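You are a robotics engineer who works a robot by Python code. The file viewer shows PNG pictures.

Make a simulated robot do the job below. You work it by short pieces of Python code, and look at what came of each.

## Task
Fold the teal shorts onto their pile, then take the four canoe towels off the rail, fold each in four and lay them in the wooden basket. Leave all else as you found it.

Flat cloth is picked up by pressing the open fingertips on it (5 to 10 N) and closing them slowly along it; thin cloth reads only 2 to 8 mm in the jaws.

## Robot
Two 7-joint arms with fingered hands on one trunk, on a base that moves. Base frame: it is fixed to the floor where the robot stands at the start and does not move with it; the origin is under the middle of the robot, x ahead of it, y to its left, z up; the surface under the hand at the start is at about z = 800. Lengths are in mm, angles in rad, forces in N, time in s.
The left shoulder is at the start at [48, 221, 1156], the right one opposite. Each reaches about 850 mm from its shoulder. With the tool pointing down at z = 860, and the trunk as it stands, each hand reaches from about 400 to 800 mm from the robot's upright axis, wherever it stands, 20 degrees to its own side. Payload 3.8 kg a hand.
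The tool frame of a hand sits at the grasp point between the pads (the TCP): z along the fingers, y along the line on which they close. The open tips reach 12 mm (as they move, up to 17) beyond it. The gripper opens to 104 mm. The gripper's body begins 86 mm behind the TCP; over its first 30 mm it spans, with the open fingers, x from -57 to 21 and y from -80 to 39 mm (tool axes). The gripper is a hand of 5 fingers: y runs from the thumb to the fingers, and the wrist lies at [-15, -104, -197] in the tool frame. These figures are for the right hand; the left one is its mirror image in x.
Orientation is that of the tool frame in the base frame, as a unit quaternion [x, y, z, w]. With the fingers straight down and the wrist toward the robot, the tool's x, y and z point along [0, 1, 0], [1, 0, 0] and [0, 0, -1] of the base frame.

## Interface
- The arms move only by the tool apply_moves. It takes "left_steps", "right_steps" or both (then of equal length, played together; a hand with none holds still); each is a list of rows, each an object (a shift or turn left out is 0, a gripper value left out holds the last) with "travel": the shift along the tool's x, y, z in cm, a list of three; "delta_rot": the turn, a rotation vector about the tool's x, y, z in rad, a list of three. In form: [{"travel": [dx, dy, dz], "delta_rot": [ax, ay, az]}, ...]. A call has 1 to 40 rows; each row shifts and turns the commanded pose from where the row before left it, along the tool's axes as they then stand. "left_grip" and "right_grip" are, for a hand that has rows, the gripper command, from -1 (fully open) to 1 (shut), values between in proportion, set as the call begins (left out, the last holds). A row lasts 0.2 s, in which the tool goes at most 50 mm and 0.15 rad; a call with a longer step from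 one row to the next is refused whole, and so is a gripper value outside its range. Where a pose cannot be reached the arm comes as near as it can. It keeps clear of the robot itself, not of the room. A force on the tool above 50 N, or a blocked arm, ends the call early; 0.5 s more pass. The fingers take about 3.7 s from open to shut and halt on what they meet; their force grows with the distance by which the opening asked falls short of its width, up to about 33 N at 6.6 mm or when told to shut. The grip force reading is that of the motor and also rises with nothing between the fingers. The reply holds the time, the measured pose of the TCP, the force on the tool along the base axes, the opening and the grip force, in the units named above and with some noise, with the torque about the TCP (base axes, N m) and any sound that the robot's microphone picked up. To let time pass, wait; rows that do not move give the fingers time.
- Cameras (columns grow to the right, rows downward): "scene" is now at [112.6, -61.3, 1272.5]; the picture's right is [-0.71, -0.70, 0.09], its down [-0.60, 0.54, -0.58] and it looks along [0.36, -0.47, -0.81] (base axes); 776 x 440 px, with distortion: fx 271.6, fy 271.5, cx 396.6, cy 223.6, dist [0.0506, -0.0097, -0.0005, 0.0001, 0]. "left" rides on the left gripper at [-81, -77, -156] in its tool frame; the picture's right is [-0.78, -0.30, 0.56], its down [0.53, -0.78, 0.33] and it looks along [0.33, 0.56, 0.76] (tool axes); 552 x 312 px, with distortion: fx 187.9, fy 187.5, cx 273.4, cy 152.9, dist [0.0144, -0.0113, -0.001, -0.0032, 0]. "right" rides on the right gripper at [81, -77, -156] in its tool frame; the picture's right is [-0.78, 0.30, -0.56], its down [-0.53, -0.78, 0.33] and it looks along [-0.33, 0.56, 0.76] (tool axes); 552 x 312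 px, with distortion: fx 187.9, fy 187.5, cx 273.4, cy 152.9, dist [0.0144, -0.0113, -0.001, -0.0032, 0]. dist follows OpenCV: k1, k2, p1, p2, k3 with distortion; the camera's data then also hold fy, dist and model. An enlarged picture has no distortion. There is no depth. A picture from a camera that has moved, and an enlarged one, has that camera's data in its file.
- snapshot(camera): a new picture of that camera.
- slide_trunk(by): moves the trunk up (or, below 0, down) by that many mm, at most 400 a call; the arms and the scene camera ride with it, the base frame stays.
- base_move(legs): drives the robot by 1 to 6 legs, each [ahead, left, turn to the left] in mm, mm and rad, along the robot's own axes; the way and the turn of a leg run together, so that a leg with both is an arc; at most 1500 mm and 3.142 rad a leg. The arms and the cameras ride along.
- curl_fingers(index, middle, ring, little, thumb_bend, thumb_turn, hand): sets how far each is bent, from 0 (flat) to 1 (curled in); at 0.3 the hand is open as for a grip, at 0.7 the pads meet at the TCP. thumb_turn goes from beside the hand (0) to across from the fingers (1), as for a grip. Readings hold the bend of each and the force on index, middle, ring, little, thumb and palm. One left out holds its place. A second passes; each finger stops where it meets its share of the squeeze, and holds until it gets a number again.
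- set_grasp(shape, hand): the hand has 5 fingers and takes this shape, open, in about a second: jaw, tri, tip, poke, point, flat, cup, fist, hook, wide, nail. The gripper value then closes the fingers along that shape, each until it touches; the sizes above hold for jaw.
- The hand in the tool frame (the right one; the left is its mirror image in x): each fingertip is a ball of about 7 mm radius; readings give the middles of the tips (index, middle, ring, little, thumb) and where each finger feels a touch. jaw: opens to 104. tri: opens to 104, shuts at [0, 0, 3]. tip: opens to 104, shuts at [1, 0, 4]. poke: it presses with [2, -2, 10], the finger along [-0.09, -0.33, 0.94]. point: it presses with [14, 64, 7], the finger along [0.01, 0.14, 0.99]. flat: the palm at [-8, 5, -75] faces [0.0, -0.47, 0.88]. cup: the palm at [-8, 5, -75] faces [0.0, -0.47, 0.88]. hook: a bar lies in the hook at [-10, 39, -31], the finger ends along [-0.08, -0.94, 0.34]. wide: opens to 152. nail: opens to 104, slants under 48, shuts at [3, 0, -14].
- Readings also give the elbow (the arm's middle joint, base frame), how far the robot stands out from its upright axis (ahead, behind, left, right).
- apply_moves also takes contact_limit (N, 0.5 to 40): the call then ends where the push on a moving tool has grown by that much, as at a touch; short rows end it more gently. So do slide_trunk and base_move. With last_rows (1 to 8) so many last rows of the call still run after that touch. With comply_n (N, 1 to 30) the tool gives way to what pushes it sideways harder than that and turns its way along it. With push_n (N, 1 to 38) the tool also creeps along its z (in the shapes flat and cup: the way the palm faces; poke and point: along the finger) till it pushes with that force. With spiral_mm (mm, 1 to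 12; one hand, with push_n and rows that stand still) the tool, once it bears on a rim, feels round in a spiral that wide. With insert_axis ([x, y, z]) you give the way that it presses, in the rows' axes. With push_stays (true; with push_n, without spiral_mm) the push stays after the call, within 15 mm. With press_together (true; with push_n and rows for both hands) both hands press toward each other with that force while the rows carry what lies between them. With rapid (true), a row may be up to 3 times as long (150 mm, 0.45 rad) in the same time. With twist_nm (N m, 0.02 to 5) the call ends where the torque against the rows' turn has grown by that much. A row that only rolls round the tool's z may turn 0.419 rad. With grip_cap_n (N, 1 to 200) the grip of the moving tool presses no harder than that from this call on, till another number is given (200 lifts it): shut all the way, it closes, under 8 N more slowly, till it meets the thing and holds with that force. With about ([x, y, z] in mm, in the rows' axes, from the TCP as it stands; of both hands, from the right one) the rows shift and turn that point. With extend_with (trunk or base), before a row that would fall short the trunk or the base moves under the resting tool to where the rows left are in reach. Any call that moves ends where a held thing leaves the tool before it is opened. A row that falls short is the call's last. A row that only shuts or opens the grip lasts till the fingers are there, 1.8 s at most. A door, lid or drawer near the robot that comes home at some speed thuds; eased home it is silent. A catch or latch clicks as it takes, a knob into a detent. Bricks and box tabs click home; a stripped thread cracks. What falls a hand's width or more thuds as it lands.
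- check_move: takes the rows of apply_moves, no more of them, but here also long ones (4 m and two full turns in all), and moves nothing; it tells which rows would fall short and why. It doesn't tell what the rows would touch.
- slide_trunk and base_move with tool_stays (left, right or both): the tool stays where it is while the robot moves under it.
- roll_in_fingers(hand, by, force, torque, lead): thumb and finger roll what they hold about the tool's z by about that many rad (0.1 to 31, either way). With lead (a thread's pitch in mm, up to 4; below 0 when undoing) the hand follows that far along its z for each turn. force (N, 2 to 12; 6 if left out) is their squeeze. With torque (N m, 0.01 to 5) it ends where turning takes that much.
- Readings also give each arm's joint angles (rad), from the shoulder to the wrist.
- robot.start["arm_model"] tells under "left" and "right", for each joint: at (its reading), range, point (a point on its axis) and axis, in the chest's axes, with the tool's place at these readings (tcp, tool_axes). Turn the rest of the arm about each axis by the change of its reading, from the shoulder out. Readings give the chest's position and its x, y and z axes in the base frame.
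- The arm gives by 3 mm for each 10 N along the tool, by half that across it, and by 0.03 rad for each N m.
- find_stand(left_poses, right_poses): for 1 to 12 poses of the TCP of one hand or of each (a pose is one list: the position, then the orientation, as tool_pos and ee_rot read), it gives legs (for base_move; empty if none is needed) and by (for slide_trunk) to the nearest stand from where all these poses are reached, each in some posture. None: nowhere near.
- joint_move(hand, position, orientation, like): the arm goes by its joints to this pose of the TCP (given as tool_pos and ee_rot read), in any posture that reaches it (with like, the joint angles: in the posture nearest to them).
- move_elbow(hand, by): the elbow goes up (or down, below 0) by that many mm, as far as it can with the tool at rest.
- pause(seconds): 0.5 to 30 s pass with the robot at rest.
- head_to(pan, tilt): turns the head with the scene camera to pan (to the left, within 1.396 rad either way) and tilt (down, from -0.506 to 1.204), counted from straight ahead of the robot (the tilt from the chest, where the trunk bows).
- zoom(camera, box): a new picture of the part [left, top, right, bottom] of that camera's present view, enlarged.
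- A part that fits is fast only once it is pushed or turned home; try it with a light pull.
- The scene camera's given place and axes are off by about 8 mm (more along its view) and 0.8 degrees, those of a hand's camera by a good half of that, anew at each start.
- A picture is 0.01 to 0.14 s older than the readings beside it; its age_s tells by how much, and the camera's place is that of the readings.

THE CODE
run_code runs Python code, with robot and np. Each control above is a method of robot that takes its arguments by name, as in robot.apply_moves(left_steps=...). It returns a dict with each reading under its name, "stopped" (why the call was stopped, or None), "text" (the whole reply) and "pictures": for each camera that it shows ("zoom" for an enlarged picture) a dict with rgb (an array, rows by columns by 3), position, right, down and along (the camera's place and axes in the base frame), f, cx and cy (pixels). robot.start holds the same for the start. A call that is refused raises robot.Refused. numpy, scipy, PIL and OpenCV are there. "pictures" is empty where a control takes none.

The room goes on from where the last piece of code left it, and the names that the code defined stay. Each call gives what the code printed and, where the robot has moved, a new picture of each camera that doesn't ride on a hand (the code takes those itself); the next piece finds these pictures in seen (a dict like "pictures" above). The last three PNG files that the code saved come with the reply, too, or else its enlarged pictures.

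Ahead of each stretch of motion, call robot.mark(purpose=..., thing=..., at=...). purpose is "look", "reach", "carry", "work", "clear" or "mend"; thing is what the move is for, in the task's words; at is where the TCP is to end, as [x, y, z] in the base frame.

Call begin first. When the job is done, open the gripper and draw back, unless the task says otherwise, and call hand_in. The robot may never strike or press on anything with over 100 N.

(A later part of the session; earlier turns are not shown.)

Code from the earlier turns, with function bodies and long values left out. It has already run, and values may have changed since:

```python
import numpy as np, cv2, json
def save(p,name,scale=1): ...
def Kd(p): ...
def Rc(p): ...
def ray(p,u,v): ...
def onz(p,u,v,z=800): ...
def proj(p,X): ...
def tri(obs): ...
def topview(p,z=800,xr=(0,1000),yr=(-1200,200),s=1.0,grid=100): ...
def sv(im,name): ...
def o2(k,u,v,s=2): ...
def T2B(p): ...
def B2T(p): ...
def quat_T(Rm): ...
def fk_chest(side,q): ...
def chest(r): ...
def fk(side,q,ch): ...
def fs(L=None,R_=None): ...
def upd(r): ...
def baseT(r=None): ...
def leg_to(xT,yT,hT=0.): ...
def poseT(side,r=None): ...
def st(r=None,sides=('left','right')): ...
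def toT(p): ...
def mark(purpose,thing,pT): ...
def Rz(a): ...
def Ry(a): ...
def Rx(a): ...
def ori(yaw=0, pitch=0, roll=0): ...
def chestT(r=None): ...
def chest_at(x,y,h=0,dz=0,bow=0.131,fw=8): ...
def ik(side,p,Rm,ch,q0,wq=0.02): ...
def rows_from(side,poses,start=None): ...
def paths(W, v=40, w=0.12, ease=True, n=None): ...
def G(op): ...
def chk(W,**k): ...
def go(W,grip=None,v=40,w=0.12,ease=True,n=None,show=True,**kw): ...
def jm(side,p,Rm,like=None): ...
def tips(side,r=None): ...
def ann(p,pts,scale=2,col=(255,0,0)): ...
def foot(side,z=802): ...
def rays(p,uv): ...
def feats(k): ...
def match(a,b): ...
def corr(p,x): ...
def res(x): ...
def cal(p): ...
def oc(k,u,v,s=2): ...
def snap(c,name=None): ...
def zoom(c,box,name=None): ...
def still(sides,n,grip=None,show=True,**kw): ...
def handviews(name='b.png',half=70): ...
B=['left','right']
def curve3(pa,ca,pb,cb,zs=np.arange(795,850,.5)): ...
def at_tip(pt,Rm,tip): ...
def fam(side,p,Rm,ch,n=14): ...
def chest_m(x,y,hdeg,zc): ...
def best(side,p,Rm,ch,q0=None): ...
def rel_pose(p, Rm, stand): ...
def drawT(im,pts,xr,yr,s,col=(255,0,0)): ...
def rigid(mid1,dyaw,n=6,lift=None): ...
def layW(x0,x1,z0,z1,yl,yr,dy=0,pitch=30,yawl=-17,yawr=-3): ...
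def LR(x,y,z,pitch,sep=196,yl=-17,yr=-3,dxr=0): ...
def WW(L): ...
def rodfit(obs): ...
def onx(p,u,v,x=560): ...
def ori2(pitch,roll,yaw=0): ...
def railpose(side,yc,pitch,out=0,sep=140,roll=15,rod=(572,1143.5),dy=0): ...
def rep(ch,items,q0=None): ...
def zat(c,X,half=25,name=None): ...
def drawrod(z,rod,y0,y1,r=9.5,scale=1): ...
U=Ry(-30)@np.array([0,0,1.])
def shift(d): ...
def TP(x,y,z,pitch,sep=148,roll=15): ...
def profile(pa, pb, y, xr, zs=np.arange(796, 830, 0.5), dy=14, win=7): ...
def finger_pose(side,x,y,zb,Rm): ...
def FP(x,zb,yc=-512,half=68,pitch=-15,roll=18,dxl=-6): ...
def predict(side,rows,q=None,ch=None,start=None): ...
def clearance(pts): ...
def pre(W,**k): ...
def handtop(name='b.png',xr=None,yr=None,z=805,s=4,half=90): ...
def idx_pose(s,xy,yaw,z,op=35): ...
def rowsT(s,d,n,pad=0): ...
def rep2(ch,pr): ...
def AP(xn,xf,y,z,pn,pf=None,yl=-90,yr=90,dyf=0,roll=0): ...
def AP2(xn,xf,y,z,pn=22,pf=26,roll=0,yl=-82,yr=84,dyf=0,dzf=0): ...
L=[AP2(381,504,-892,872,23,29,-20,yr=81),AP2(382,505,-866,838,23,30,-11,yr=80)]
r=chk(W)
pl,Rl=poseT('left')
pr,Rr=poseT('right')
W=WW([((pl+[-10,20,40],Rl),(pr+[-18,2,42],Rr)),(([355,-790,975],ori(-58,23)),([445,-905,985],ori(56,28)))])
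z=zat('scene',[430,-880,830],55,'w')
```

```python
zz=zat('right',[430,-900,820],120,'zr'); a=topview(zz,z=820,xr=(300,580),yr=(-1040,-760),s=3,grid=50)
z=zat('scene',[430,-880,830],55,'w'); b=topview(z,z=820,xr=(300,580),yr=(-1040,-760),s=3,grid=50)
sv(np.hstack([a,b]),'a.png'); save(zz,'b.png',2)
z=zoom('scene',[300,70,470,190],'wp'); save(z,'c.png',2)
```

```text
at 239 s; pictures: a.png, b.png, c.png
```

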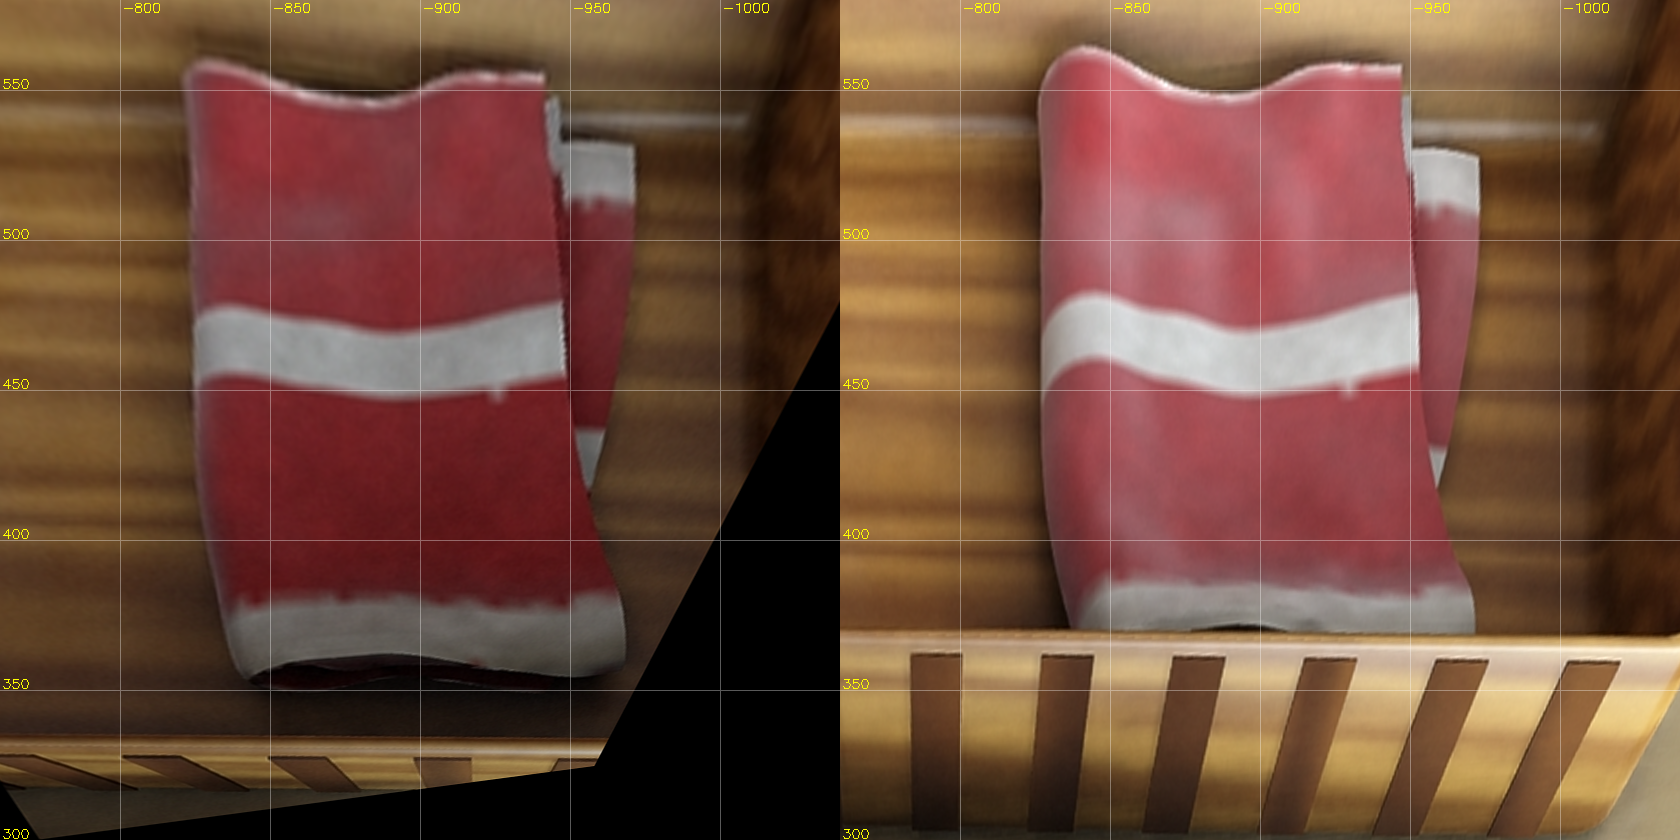

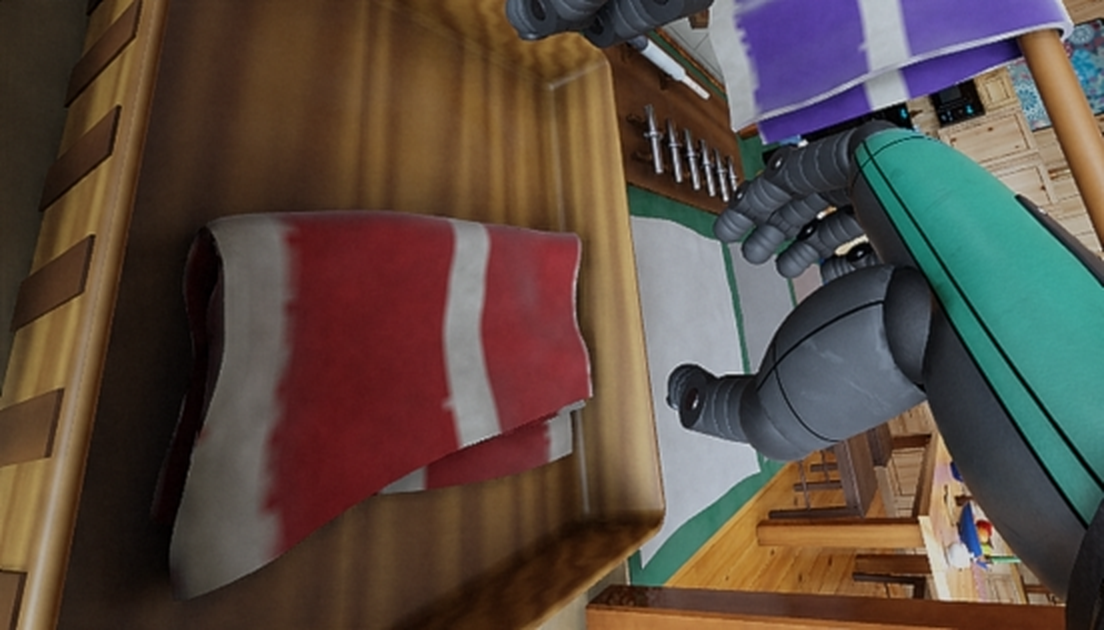

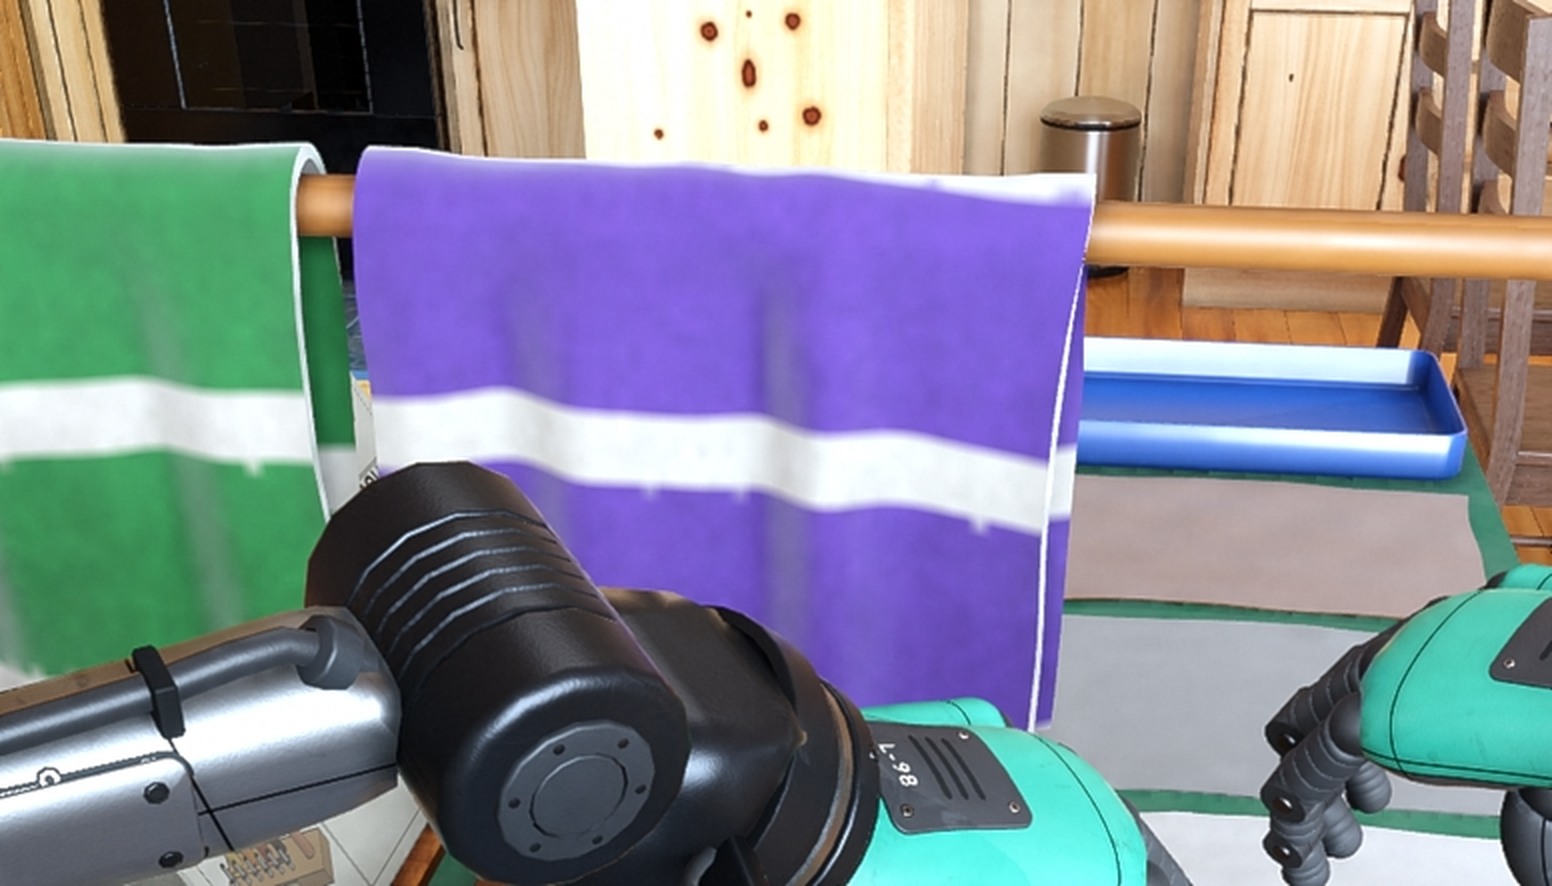

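```python
ROD=(571,1143.5); stand=(-250,-625,0)
pg=[rel_pose(*railpose(s,-685,30,85,rod=ROD,sep=138),stand) for s in B]
mid=(([400,-745,1130],ori(-22,28,-8)),([430,-885,1130],ori(26,30,8)))
mid2=((pg[0][0]+[-55,0,-12],pg[0][1]),(pg[1][0]+[-55,0,-12],pg[1][1]))
W=WW([mid,mid2,(pg[0],pg[1])]); print(pg[0][0],pg[1][0]); pre(W); r=chk(W)
if 'every row is in reach' in r['text']:
    mark('reach','purple canoe towel',railpose('right',-685,30,85,rod=ROD,sep=138)[0])
    go(W,grip=G(52),v=42)
    upd(robot.base_move(legs=[leg_to(stand[0],stand[1],0)])); st()
    z=zoom('scene',[330,50,570,200],'wp'); save(z,'c.png',2)
    handviews('b.png',half=110)
```

```text
[ 512.64 -730.94 1220.58] [ 526.89 -868.2  1220.58]
left end elbow [  45. -554. 1213.] min room 241 min margin 0.46
right end elbow [   91. -1074.  1168.] min room 196 min margin 0.79
12 rows: every row is in reach
left fingertips at the last pose, as now bent (base frame): [[675.0, -855.0, 1234.0], [680.0, -839.0, 1231.0], [682.0, -822.0, 1231.0], [683.0, -804.0, 1238.0], [619.0, -841.0, 1201.0]]
right fingertips at the last pose, as now bent (base frame): [[661.0, -977.0, 1234.0], [660.0, -993.0, 1230.0], [659.0, -1011.0, 1230.0], [655.0, -1027.0, 1238.0], [603.0, -976.0, 1201.0]]
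t 242.3 stopped: None | base [-258.635, -820.283, 0.104] chest [-256.24 -797.23 1154.  ] bow 0.136 travel [-224.0, 232.0] out [820.0, 390.0, 340.0, 360.0]
  left [ 512.84 -732.61 1220.4 ] y [0.86, 0.09, 0.5] z [0.51, -0.21, -0.84] F [0.  0.  0.4] open 51.3 gf 0.0 ff [0.0, 0.0, 0.0, 0.1, 0.0, 0.0]
     q [1.904, 0.058, -1.236, 0.698, 0.894, -0.866, 0.759] elbow [  56.2  -576.51 1211.1 ]
  right [ 527.87 -867.13 1220.6 ] y [0.86, 0.09, 0.5] z [0.45, 0.31, -0.84] F [ 0.11 -0.9  -0.6 ] open 50.2 gf 0.0 ff [0.0, 0.1, 0.0, 0.0, 0.0, 0.0]
     q [1.674, 0.367, -0.789, 0.949, 0.843, -0.97, 0.433] elbow [  102.75 -1090.47  1156.2 ]
   left joints allow a turn about the tool's z of : [0.698, -0.698]
   right joints allow a turn about the tool's z of : [1.047, -0.698]
   stops so far : 1
t 244.5 stopped: None | base [-249.482, -622.05, -0.004] chest [-237.51 -622.73 1151.4 ] bow 0.142 travel [-224.0, 232.0] out [830.0, 390.0, 360.0, 380.0]
  left [ 528.61 -616.43 1218.6 ] y [0.87, -0.0, 0.5] z [0.48, -0.26, -0.84] F [0.07 0.12 0.2 ] open 51.3 gf 0.0 ff [0.0, 0.0, 0.0, 0.0, 0.0, 0.0]
     q [1.888, 0.159, -1.223, 0.827, 0.892, -0.887, 0.787] elbow [  88.62 -382.88 1206.9 ]
  right [ 529.52 -752.94 1217.8 ] y [0.87, 0.0, 0.5] z [0.48, 0.26, -0.84] F [-0.06 -0.63 -0.6 ] open 50.2 gf 0.2 ff [0.0, 0.1, 0.0, 0.0, 0.0, 0.0]
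     q [1.688, 0.346, -0.81, 0.981, 0.801, -0.995, 0.483] elbow [  83.77 -922.05 1158.9 ]
   stops so far : 1
at 245 s; pictures: scene, c.png, b.png
```

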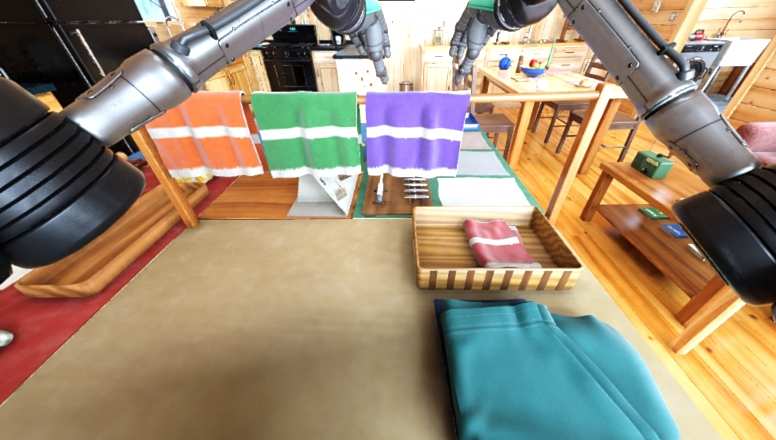

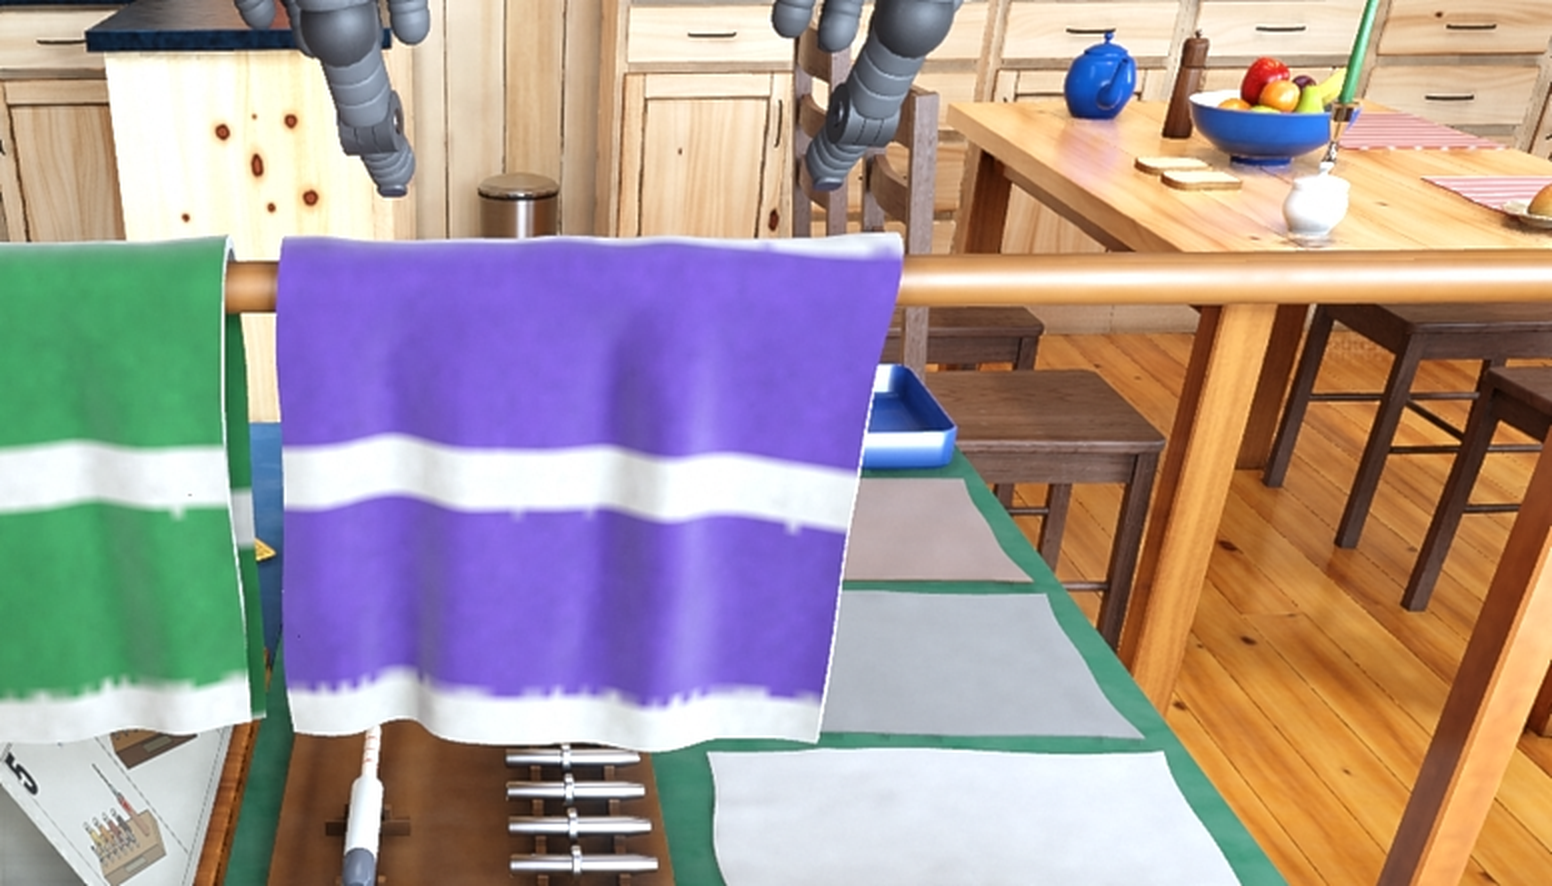

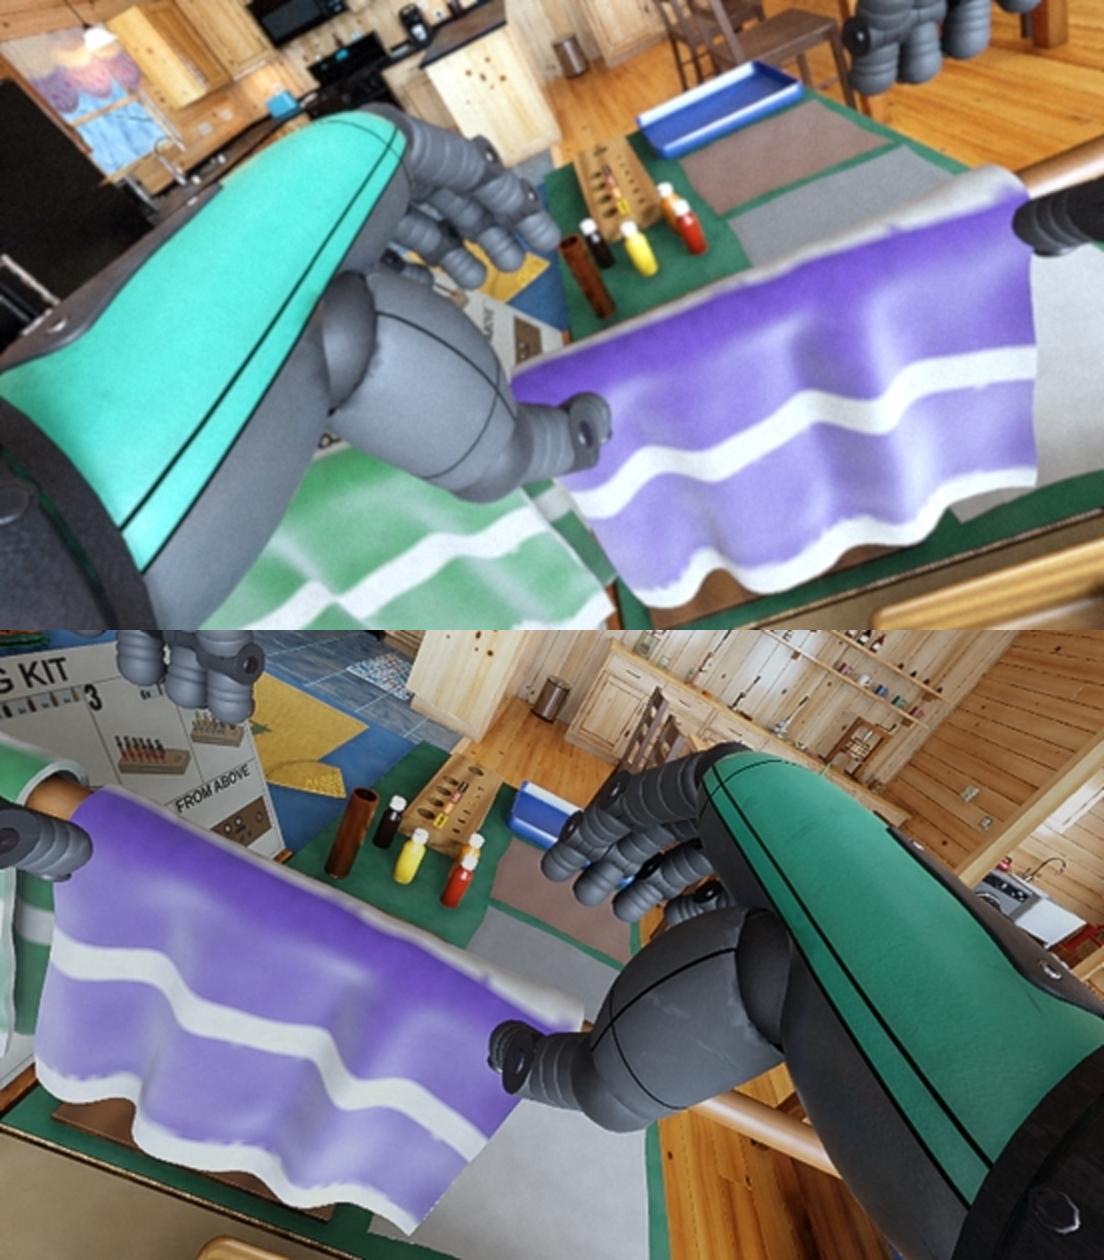

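```python
print('left end',onx(*oc('wp',283,240),570),onx(*oc('wp',277,290),557))
print('right end',onx(*oc('wp',901,237),570),onx(*oc('wp',898,290),557))
print('rod top/bot',onx(*oc('wp',1000,255),571),onx(*oc('wp',1000,305),571),onx(*oc('wp',255,263),571),onx(*oc('wp',255,313),571))
print('L corner tri',tri([oc('wp',283,240),oc('hright',103,786-630)]), tri([oc('wp',901,237),oc('hleft',1008,170),oc('hright',584,1000-630)]))
for u,v in ((290,733),(818,742),(283,450),(860,472),(283,512),(850,532)): print(onx(*oc('wp',u,v),553).round(0))
def rodview(name='b.png',half=45):
    ims=[]
    for s in B:
        c=poseT(s)[0]; zz=zat(s,[571,c[1],1150],half,'r'+s); im=cv2.resize(zz['rgb'],None,fx=2,fy=2,interpolation=cv2.INTER_CUBIC)
        ims.append(im)
    sv(np.vstack(ims),name)
rodview('b.png',80)
```

```text
left end [ 570.   -571.77 1161.82] [ 557.   -569.55 1147.66]
right end [ 570.   -798.27 1160.77] [ 557.   -796.59 1145.53]
rod top/bot [ 571.   -836.18 1154.11] [ 571.   -839.49 1136.7 ] [ 571.   -560.78 1153.92] [ 571.   -559.33 1136.54]
L corner tri (array([ 572.4 , -570.72, 1162.2 ]), [1.1809313904756327, 1.1809313904758392]) (array([ 573.57, -798.07, 1161.36]), [1.6427454165584707, 3.3774699133080324, 4.666655384452282])
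[ 553. -562.  972.]
[ 553. -789.  965.]
[ 553. -568. 1091.]
[ 553. -791. 1080.]
[ 553. -566. 1067.]
[ 553. -790. 1057.]
at 245 s; pictures: b.png
```

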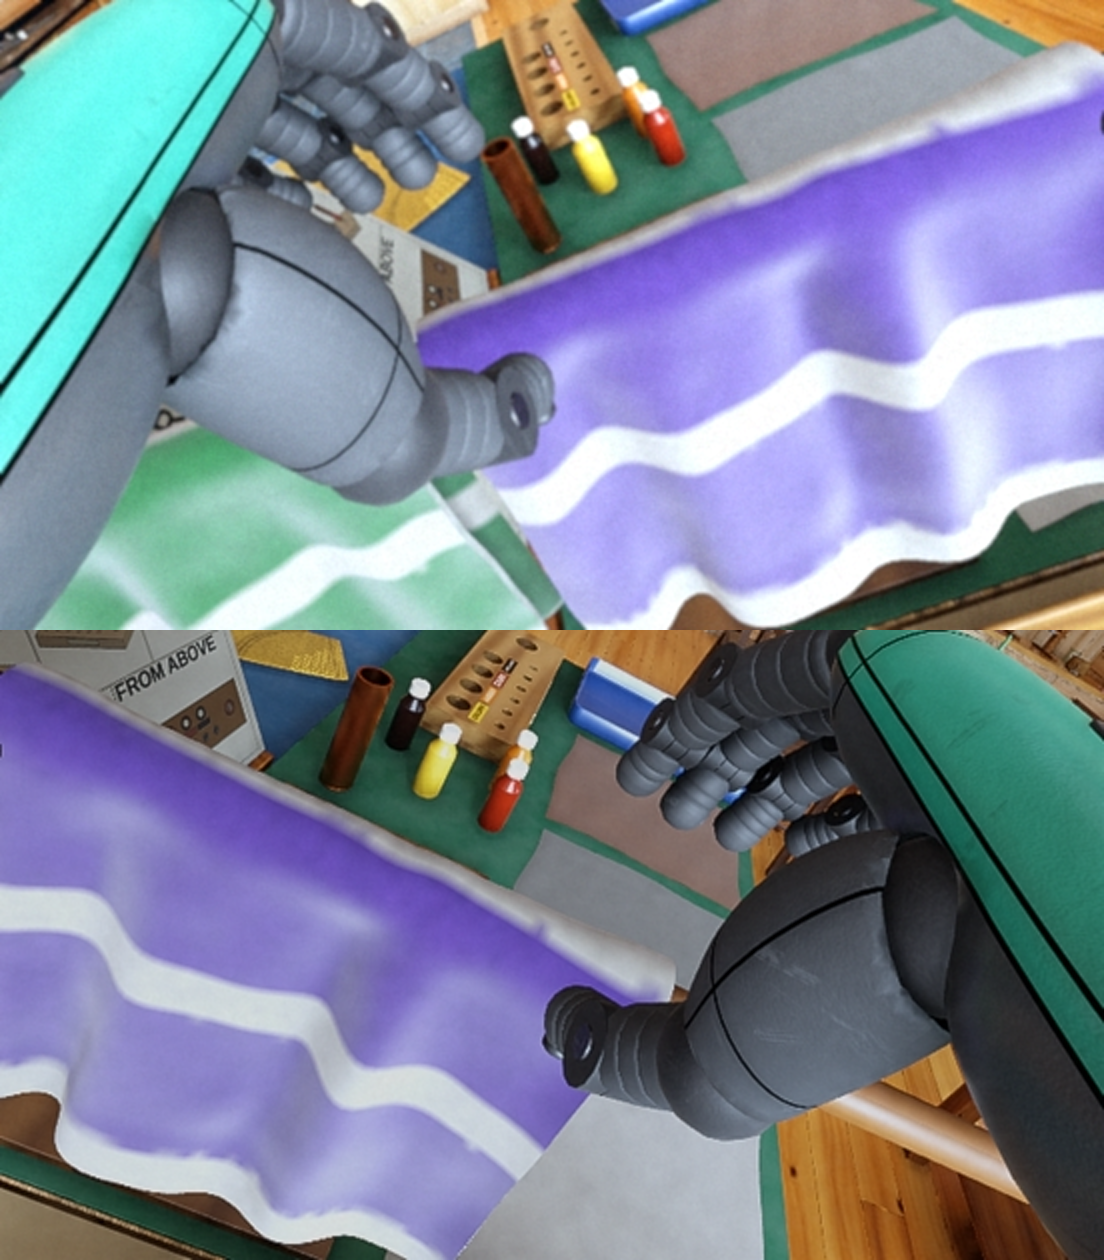

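```python
ROD=(571.5,1144.3); yc=-684.5
W={s:[railpose(s,yc,30,35,rod=ROD,sep=138),railpose(s,yc,30,-1.5,rod=ROD,sep=138)] for s in B}
pre(W); r=chk(W)
mark('reach','purple canoe towel',W['right'][-1][0])
go(W,v=20)
print(tips('left').round(0),tips('right').round(0))
still(B,10,grip=1.0,grip_cap_n=4)
print(tips('left').round(0),tips('right').round(0))
handviews('b.png',half=60)
z=zoom('scene',[350,60,490,140],'wp'); save(z,'c.png',2)
```

```text
left end elbow [  93. -420. 1182.] min room 313 min margin 0.44
right end elbow [  89. -902. 1140.] min room 207 min margin 0.67
4 rows: every row is in reach
left fingertips at the last pose, as now bent (base frame): [[755.0, -755.0, 1163.0], [762.0, -739.0, 1159.0], [766.0, -723.0, 1159.0], [768.0, -705.0, 1167.0], [701.0, -736.0, 1129.0]]
right fingertips at the last pose, as now bent (base frame): [[726.0, -876.0, 1163.0], [725.0, -893.0, 1159.0], [721.0, -910.0, 1159.0], [715.0, -925.0, 1167.0], [669.0, -869.0, 1129.0]]
t 246.9 stopped: None | base [-249.459, -622.147, -0.004] chest [-237.31 -622.27 1151.4 ] bow 0.143 travel [-224.0, 232.0] out [870.0, 390.0, 360.0, 360.0]
  left [ 568.45 -614.17 1148.8 ] y [0.86, -0.0, 0.5] z [0.49, -0.25, -0.84] F [ 0.31 -0.03  0.2 ] open 51.3 gf 0.0 ff [0.0, 0.0, 0.0, 0.0, 0.1, 0.0]
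     q [1.796, 0.047, -1.215, 0.585, 0.88, -0.702, 0.688] elbow [  93.55 -415.72 1180.2 ]
  right [ 567.81 -752.37 1148.9 ] y [0.87, -0.01, 0.5] z [0.48, 0.26, -0.84] F [-0.2  -0.46 -0.3 ] open 50.2 gf 0.1 ff [0.1, 0.0, 0.0, 0.0, 0.0, 0.1]
     q [1.614, 0.274, -0.817, 0.812, 0.773, -0.817, 0.422] elbow [  89.63 -902.39 1138.  ]
   left joints allow a turn about the tool's z of : [0.175, -0.349]
   right joints allow a turn about the tool's z of : [0.873, -0.524]
   stops so far : 1
[[ 598. -621. 1162.]
 [ 600. -605. 1160.]
 [ 601. -588. 1160.]
 [ 599. -570. 1167.]
 [ 540. -614. 1129.]] [[ 598. -746. 1164.]
 [ 600. -762. 1159.]
 [ 600. -779. 1159.]
 [ 598. -796. 1167.]
 [ 541. -751. 1129.]]
t 250.9 stopped: None | base [-249.459, -622.147, -0.004] chest [-236.29 -622.24 1151.1 ] bow 0.144 travel [-224.0, 232.0] out [860.0, 390.0, 360.0, 360.0]
  left [ 570.51 -612.87 1148.9 ] y [0.87, -0.0, 0.5] z [0.48, -0.26, -0.84] F [5.73 0.11 3.3 ] open 17.5 gf 3.4 ff [0.1, 0.1, 0.0, 1.0, 0.0, 0.0]
     q [1.796, 0.047, -1.211, 0.578, 0.885, -0.698, 0.679] elbow [  93.51 -415.53 1181.  ]
  right [ 569.22 -752.25 1150.9 ] y [0.86, 0.0, 0.5] z [0.49, 0.25, -0.84] F [ 4.25 -1.06  3.5 ] open 15.2 gf 4.2 ff [0.1, 0.1, 0.0, 0.0, 0.1, 0.1]
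     q [1.62, 0.272, -0.815, 0.806, 0.777, -0.813, 0.412] elbow [  89.29 -901.34 1138.9 ]
   left_mean force : [4.13, -1.14, 2.48]
   left_touch : [None, None, None, [43.1, 9.5, -10.4], None]
   right_mean force : [3.03, -1.67, 2.53]
   left joints allow a turn about the tool's z of : [0.175, -0.349]
   right joints allow a turn about the tool's z of : [0.873, -0.524]
   stops so far : 1
[[ 589. -620. 1155.]
 [ 591. -603. 1153.]
 [ 592. -586. 1152.]
 [ 584. -568. 1158.]
 [ 557. -614. 1138.]] [[ 586. -744. 1157.]
 [ 588. -761. 1153.]
 [ 588. -779. 1153.]
 [ 582. -796. 1159.]
 [ 554. -751. 1138.]]
at 251 s; pictures: scene, b.png, c.png
```

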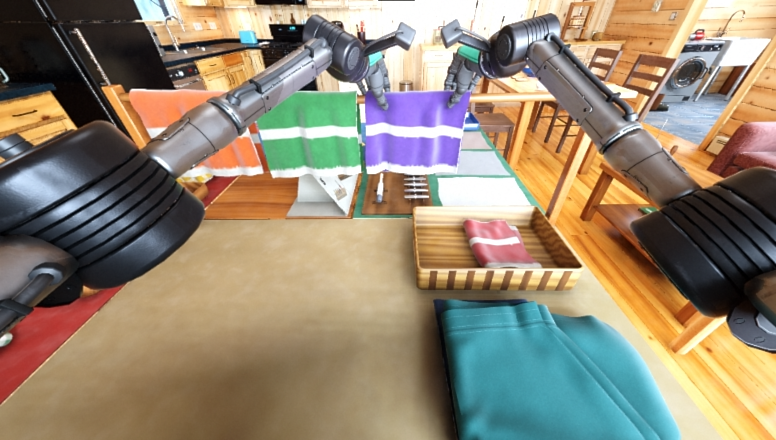

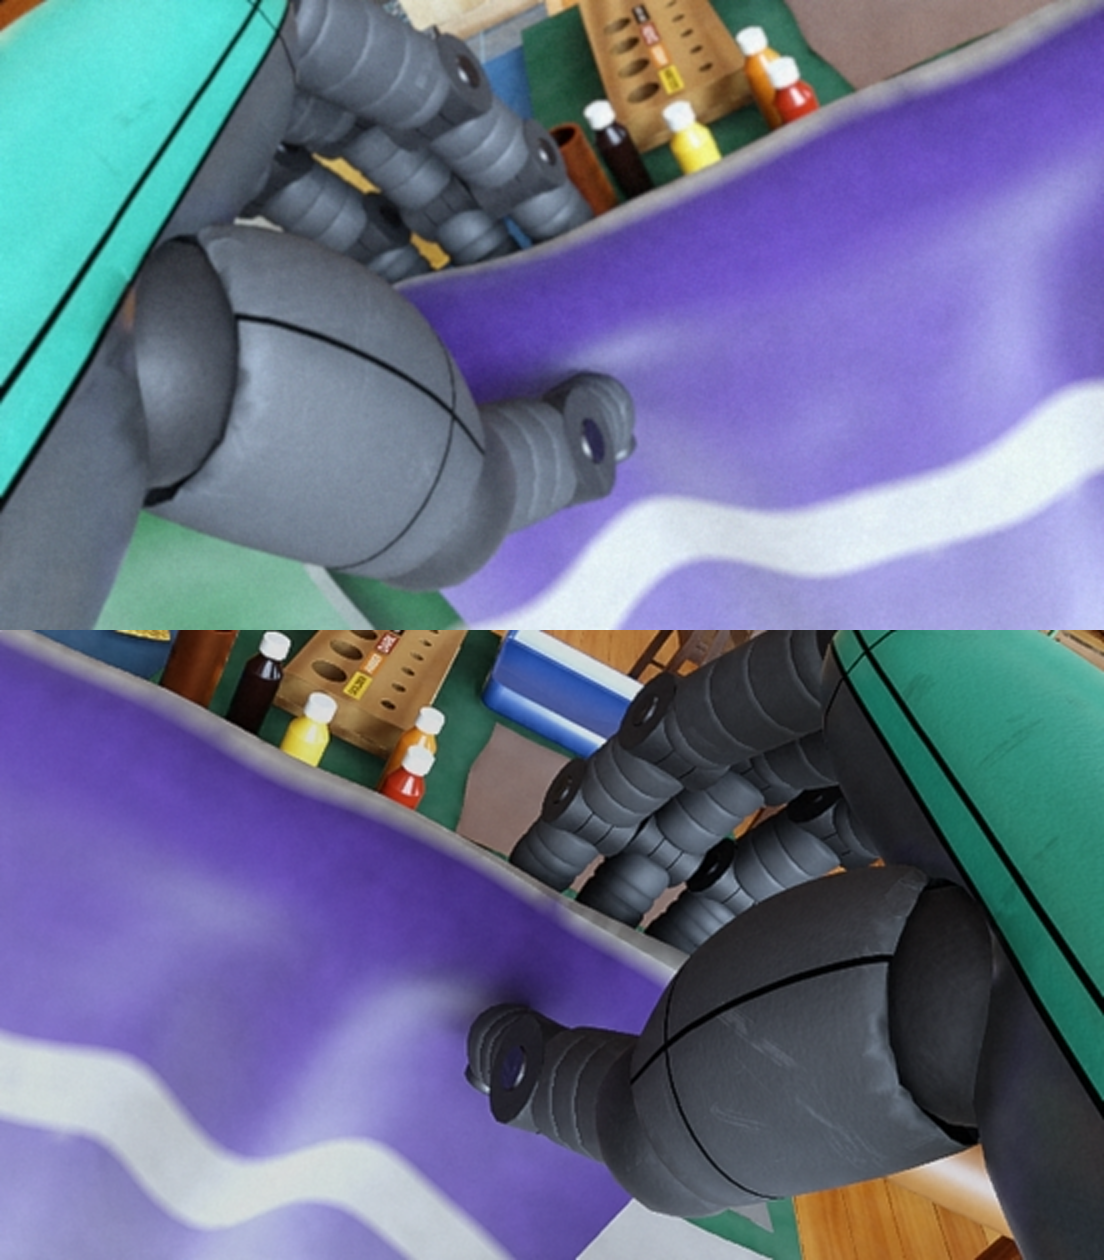

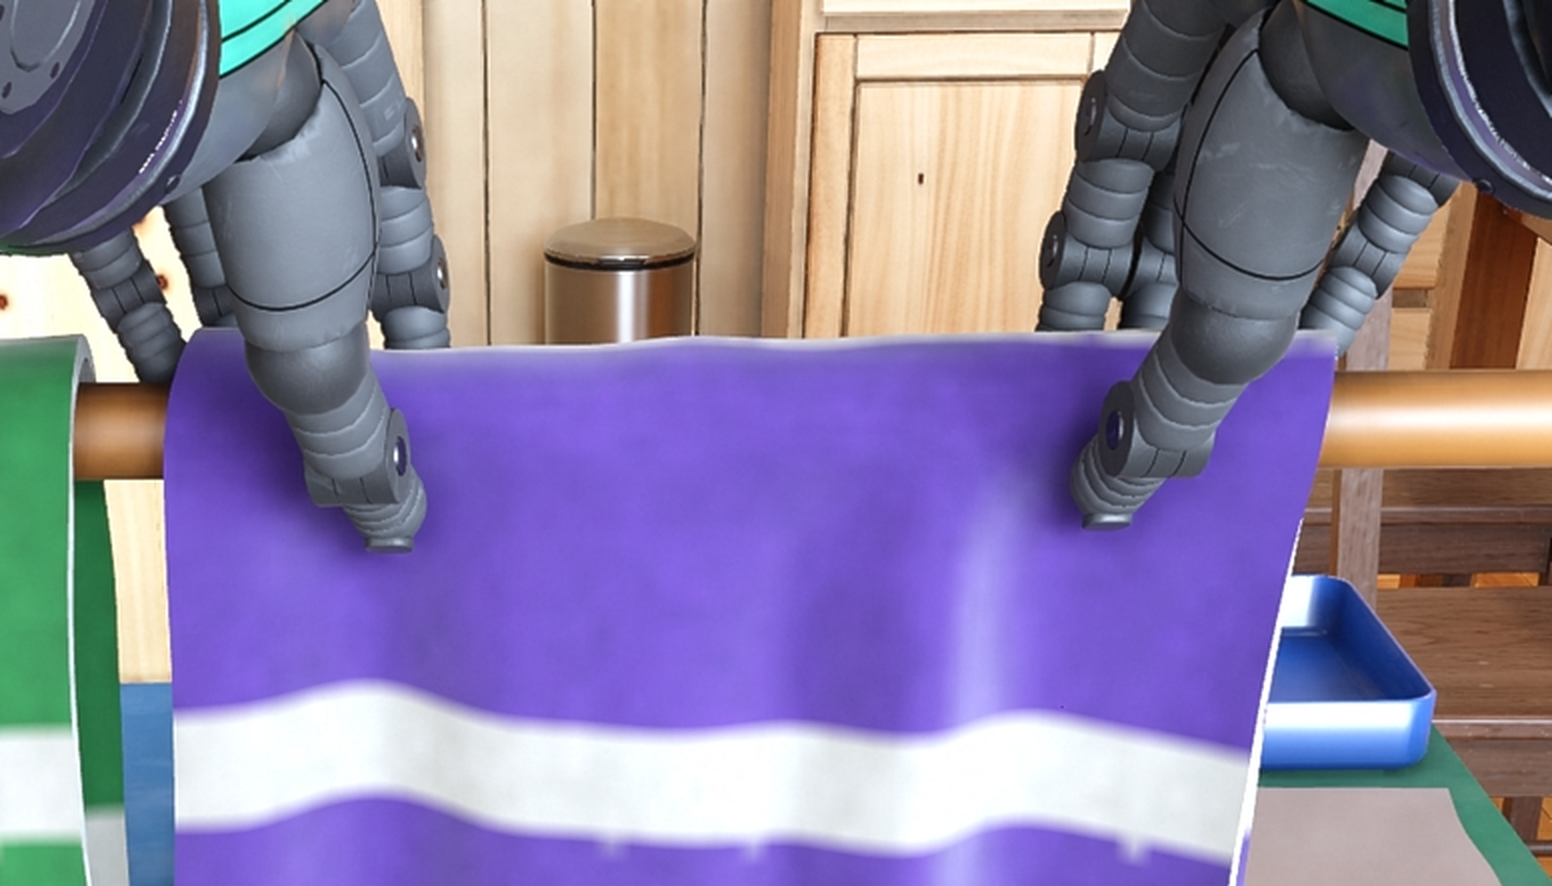

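```python
mark('work','purple canoe towel: pinch the crest',poseT('right')[0]+U*20)
def rise(d,n,pad=0,**kw):
    r=upd(robot.apply_moves(left_steps=rowsT('left',U*d,n,pad),right_steps=rowsT('right',U*d,n,pad),left_grip=1.0,right_grip=1.0,**kw)); st(); return r
rise(18,12,2)
print(tips('left').round(0),tips('right').round(0))
handviews('b.png',half=60)
z=zoom('scene',[350,60,490,140],'wp'); save(z,'c.png',2)
```

```text
t 254.5 stopped: None | base [-249.459, -622.147, -0.004] chest [-236.99 -622.3  1151.3 ] bow 0.143 travel [-224.0, 232.0] out [850.0, 390.0, 360.0, 360.0]
  left [ 560.33 -614.13 1164.  ] y [0.87, -0.0, 0.5] z [0.48, -0.26, -0.84] F [0.7  0.06 0.8 ] open 13.3 gf 3.6 ff [0.0, 0.0, 0.0, 0.0, 0.0, 0.1]
     q [1.808, 0.08, -1.21, 0.656, 0.866, -0.75, 0.717] elbow [  93.07 -405.36 1184.1 ]
  right [ 559.01 -751.67 1165.2 ] y [0.87, 0.0, 0.5] z [0.49, 0.25, -0.84] F [ 0.68 -0.25  0.2 ] open 13.3 gf 3.9 ff [0.0, 0.1, 0.1, 0.1, 0.0, 0.1]
     q [1.625, 0.293, -0.81, 0.866, 0.77, -0.862, 0.44] elbow [  87.64 -907.89 1141.  ]
   left_mean force : [0.77, -0.03, 0.77]
   right_mean force : [0.7, -0.63, 0.26]
   left joints allow a turn about the tool's z of : [0.349, -0.524]
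   right joints allow a turn about the tool's z of : [0.873, -0.524]
   stops so far : 1
[[ 570. -620. 1168.]
 [ 577. -605. 1165.]
 [ 580. -587. 1167.]
 [ 571. -570. 1172.]
 [ 552. -615. 1156.]] [[ 569. -745. 1169.]
 [ 574. -761. 1166.]
 [ 574. -777. 1166.]
 [ 570. -796. 1173.]
 [ 550. -751. 1158.]]
at 256 s; pictures: scene, b.png, c.png
```

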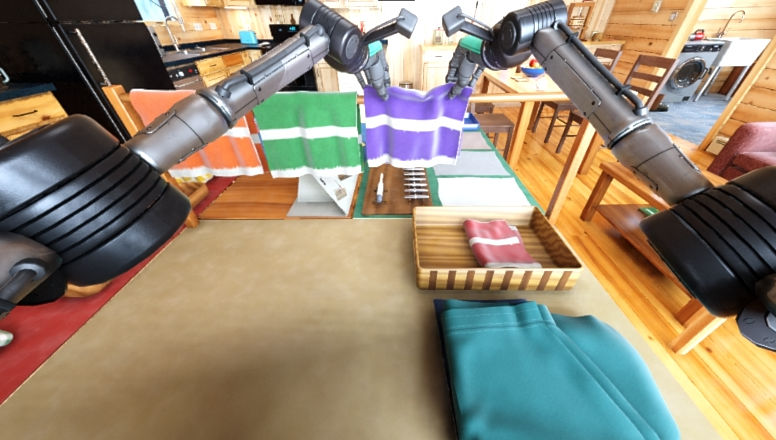

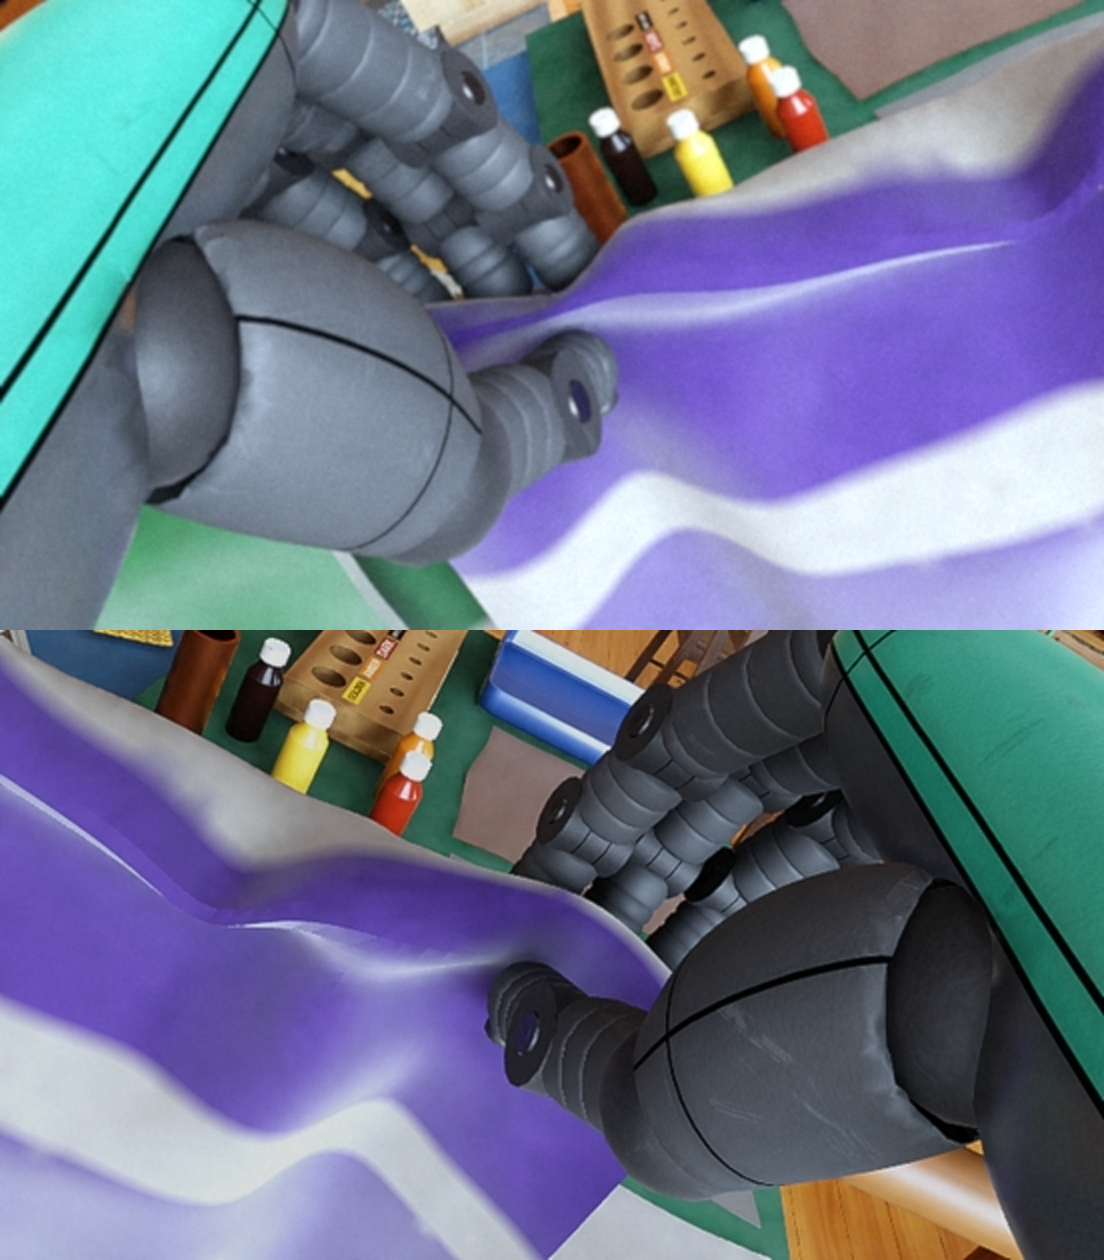

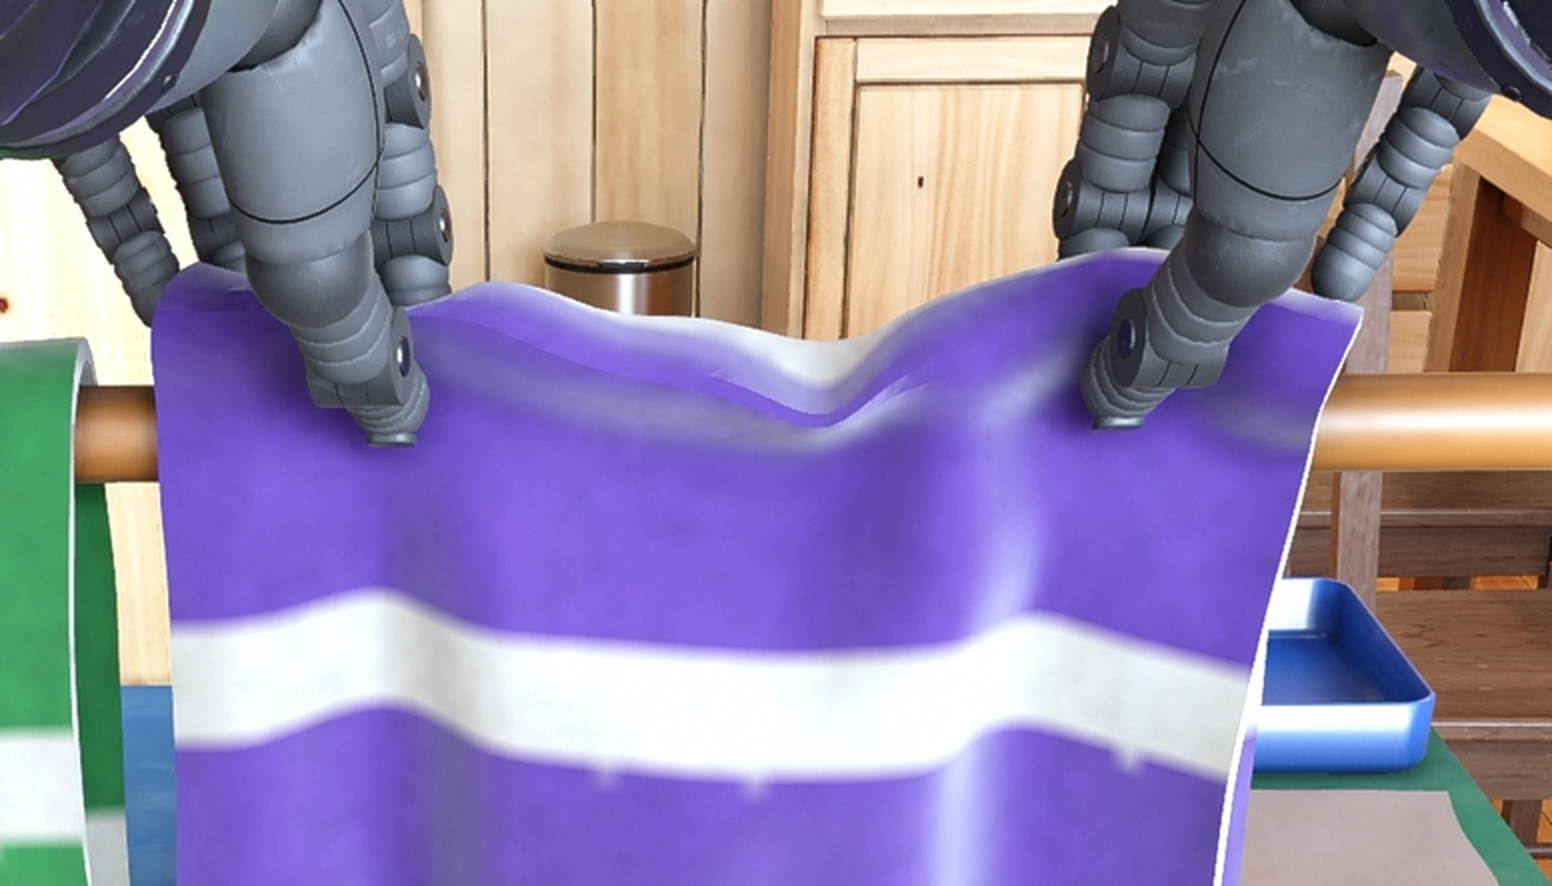

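```python
rise(4,4,0,grip_cap_n=22)
yc0=-684; yc=-525
L=[TP(535,yc0,1215,32,sep=146),TP(505,yc0,1285,35),TP(400,yc0+15,1290,32),TP(285,yc-45,1180,14),TP(185,yc,1020,-6)]
W=WW(L); pre(W); r=chk(W)
W2=WW(L+[TP(180,yc,985,-10),TP(228,yc,972,-10),TP(295,yc,900,-10),TP(350,yc,828,-5)]); pre(W2); chk(W2)
```

```text
t 256.8 stopped: None | base [-249.459, -622.147, -0.004] chest [-237.07 -622.42 1151.3 ] bow 0.143 travel [-224.0, 232.0] out [840.0, 390.0, 360.0, 360.0]
  left [ 558.17 -614.12 1167.1 ] y [0.86, -0.0, 0.5] z [0.49, -0.25, -0.84] F [ 1.04 -0.06  0.8 ] open 6.5 gf 22.5 ff [0.0, 0.0, 0.0, 0.0, 0.1, 0.0]
     q [1.81, 0.091, -1.208, 0.677, 0.86, -0.761, 0.728] elbow [  93.54 -403.4  1185.  ]
  right [ 556.63 -752.02 1168.7 ] y [0.87, -0.0, 0.5] z [0.48, 0.26, -0.84] F [ 0.16 -0.68 -0.3 ] open 6.5 gf 21.8 ff [0.1, 0.1, 0.0, 0.0, 0.1, 0.1]
     q [1.625, 0.298, -0.808, 0.88, 0.766, -0.874, 0.447] elbow [  87.11 -909.14 1141.  ]
   left joints allow a turn about the tool's z of : [0.349, -0.524]
   right joints allow a turn about the tool's z of : [0.873, -0.524]
   stops so far : 1
left end elbow [ -89. -128. 1136.] min room 278 min margin 0.21
right end elbow [  60. -943. 1047.] min room 114 min margin 0.19
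17 rows: every row is in reach
left fingertips at the last pose, as now bent (base frame): [[399.0, -504.0, 1017.0], [403.0, -488.0, 1013.0], [409.0, -471.0, 1012.0], [413.0, -455.0, 1021.0], [385.0, -495.0, 1020.0]]
right fingertips at the last pose, as now bent (base frame): [[369.0, -633.0, 1017.0], [364.0, -651.0, 1013.0], [358.0, -666.0, 1013.0], [357.0, -684.0, 1020.0], [352.0, -637.0, 1020.0]]
left end elbow [  -5. -197. 1060.] min room 177 min margin 0.21
right end elbow [  47. -912.  999.] min room 66 min margin 0.17
24 rows: every row is in reach
left fingertips at the last pose, as now bent (base frame): [[559.0, -544.0, 825.0], [563.0, -527.0, 821.0], [568.0, -510.0, 821.0], [574.0, -494.0, 828.0], [546.0, -534.0, 828.0]]
right fingertips at the last pose, as now bent (base frame): [[530.0, -670.0, 825.0], [524.0, -688.0, 821.0], [518.0, -704.0, 821.0], [516.0, -721.0, 829.0], [513.0, -674.0, 828.0]]
at 257 s; pictures: scene
```

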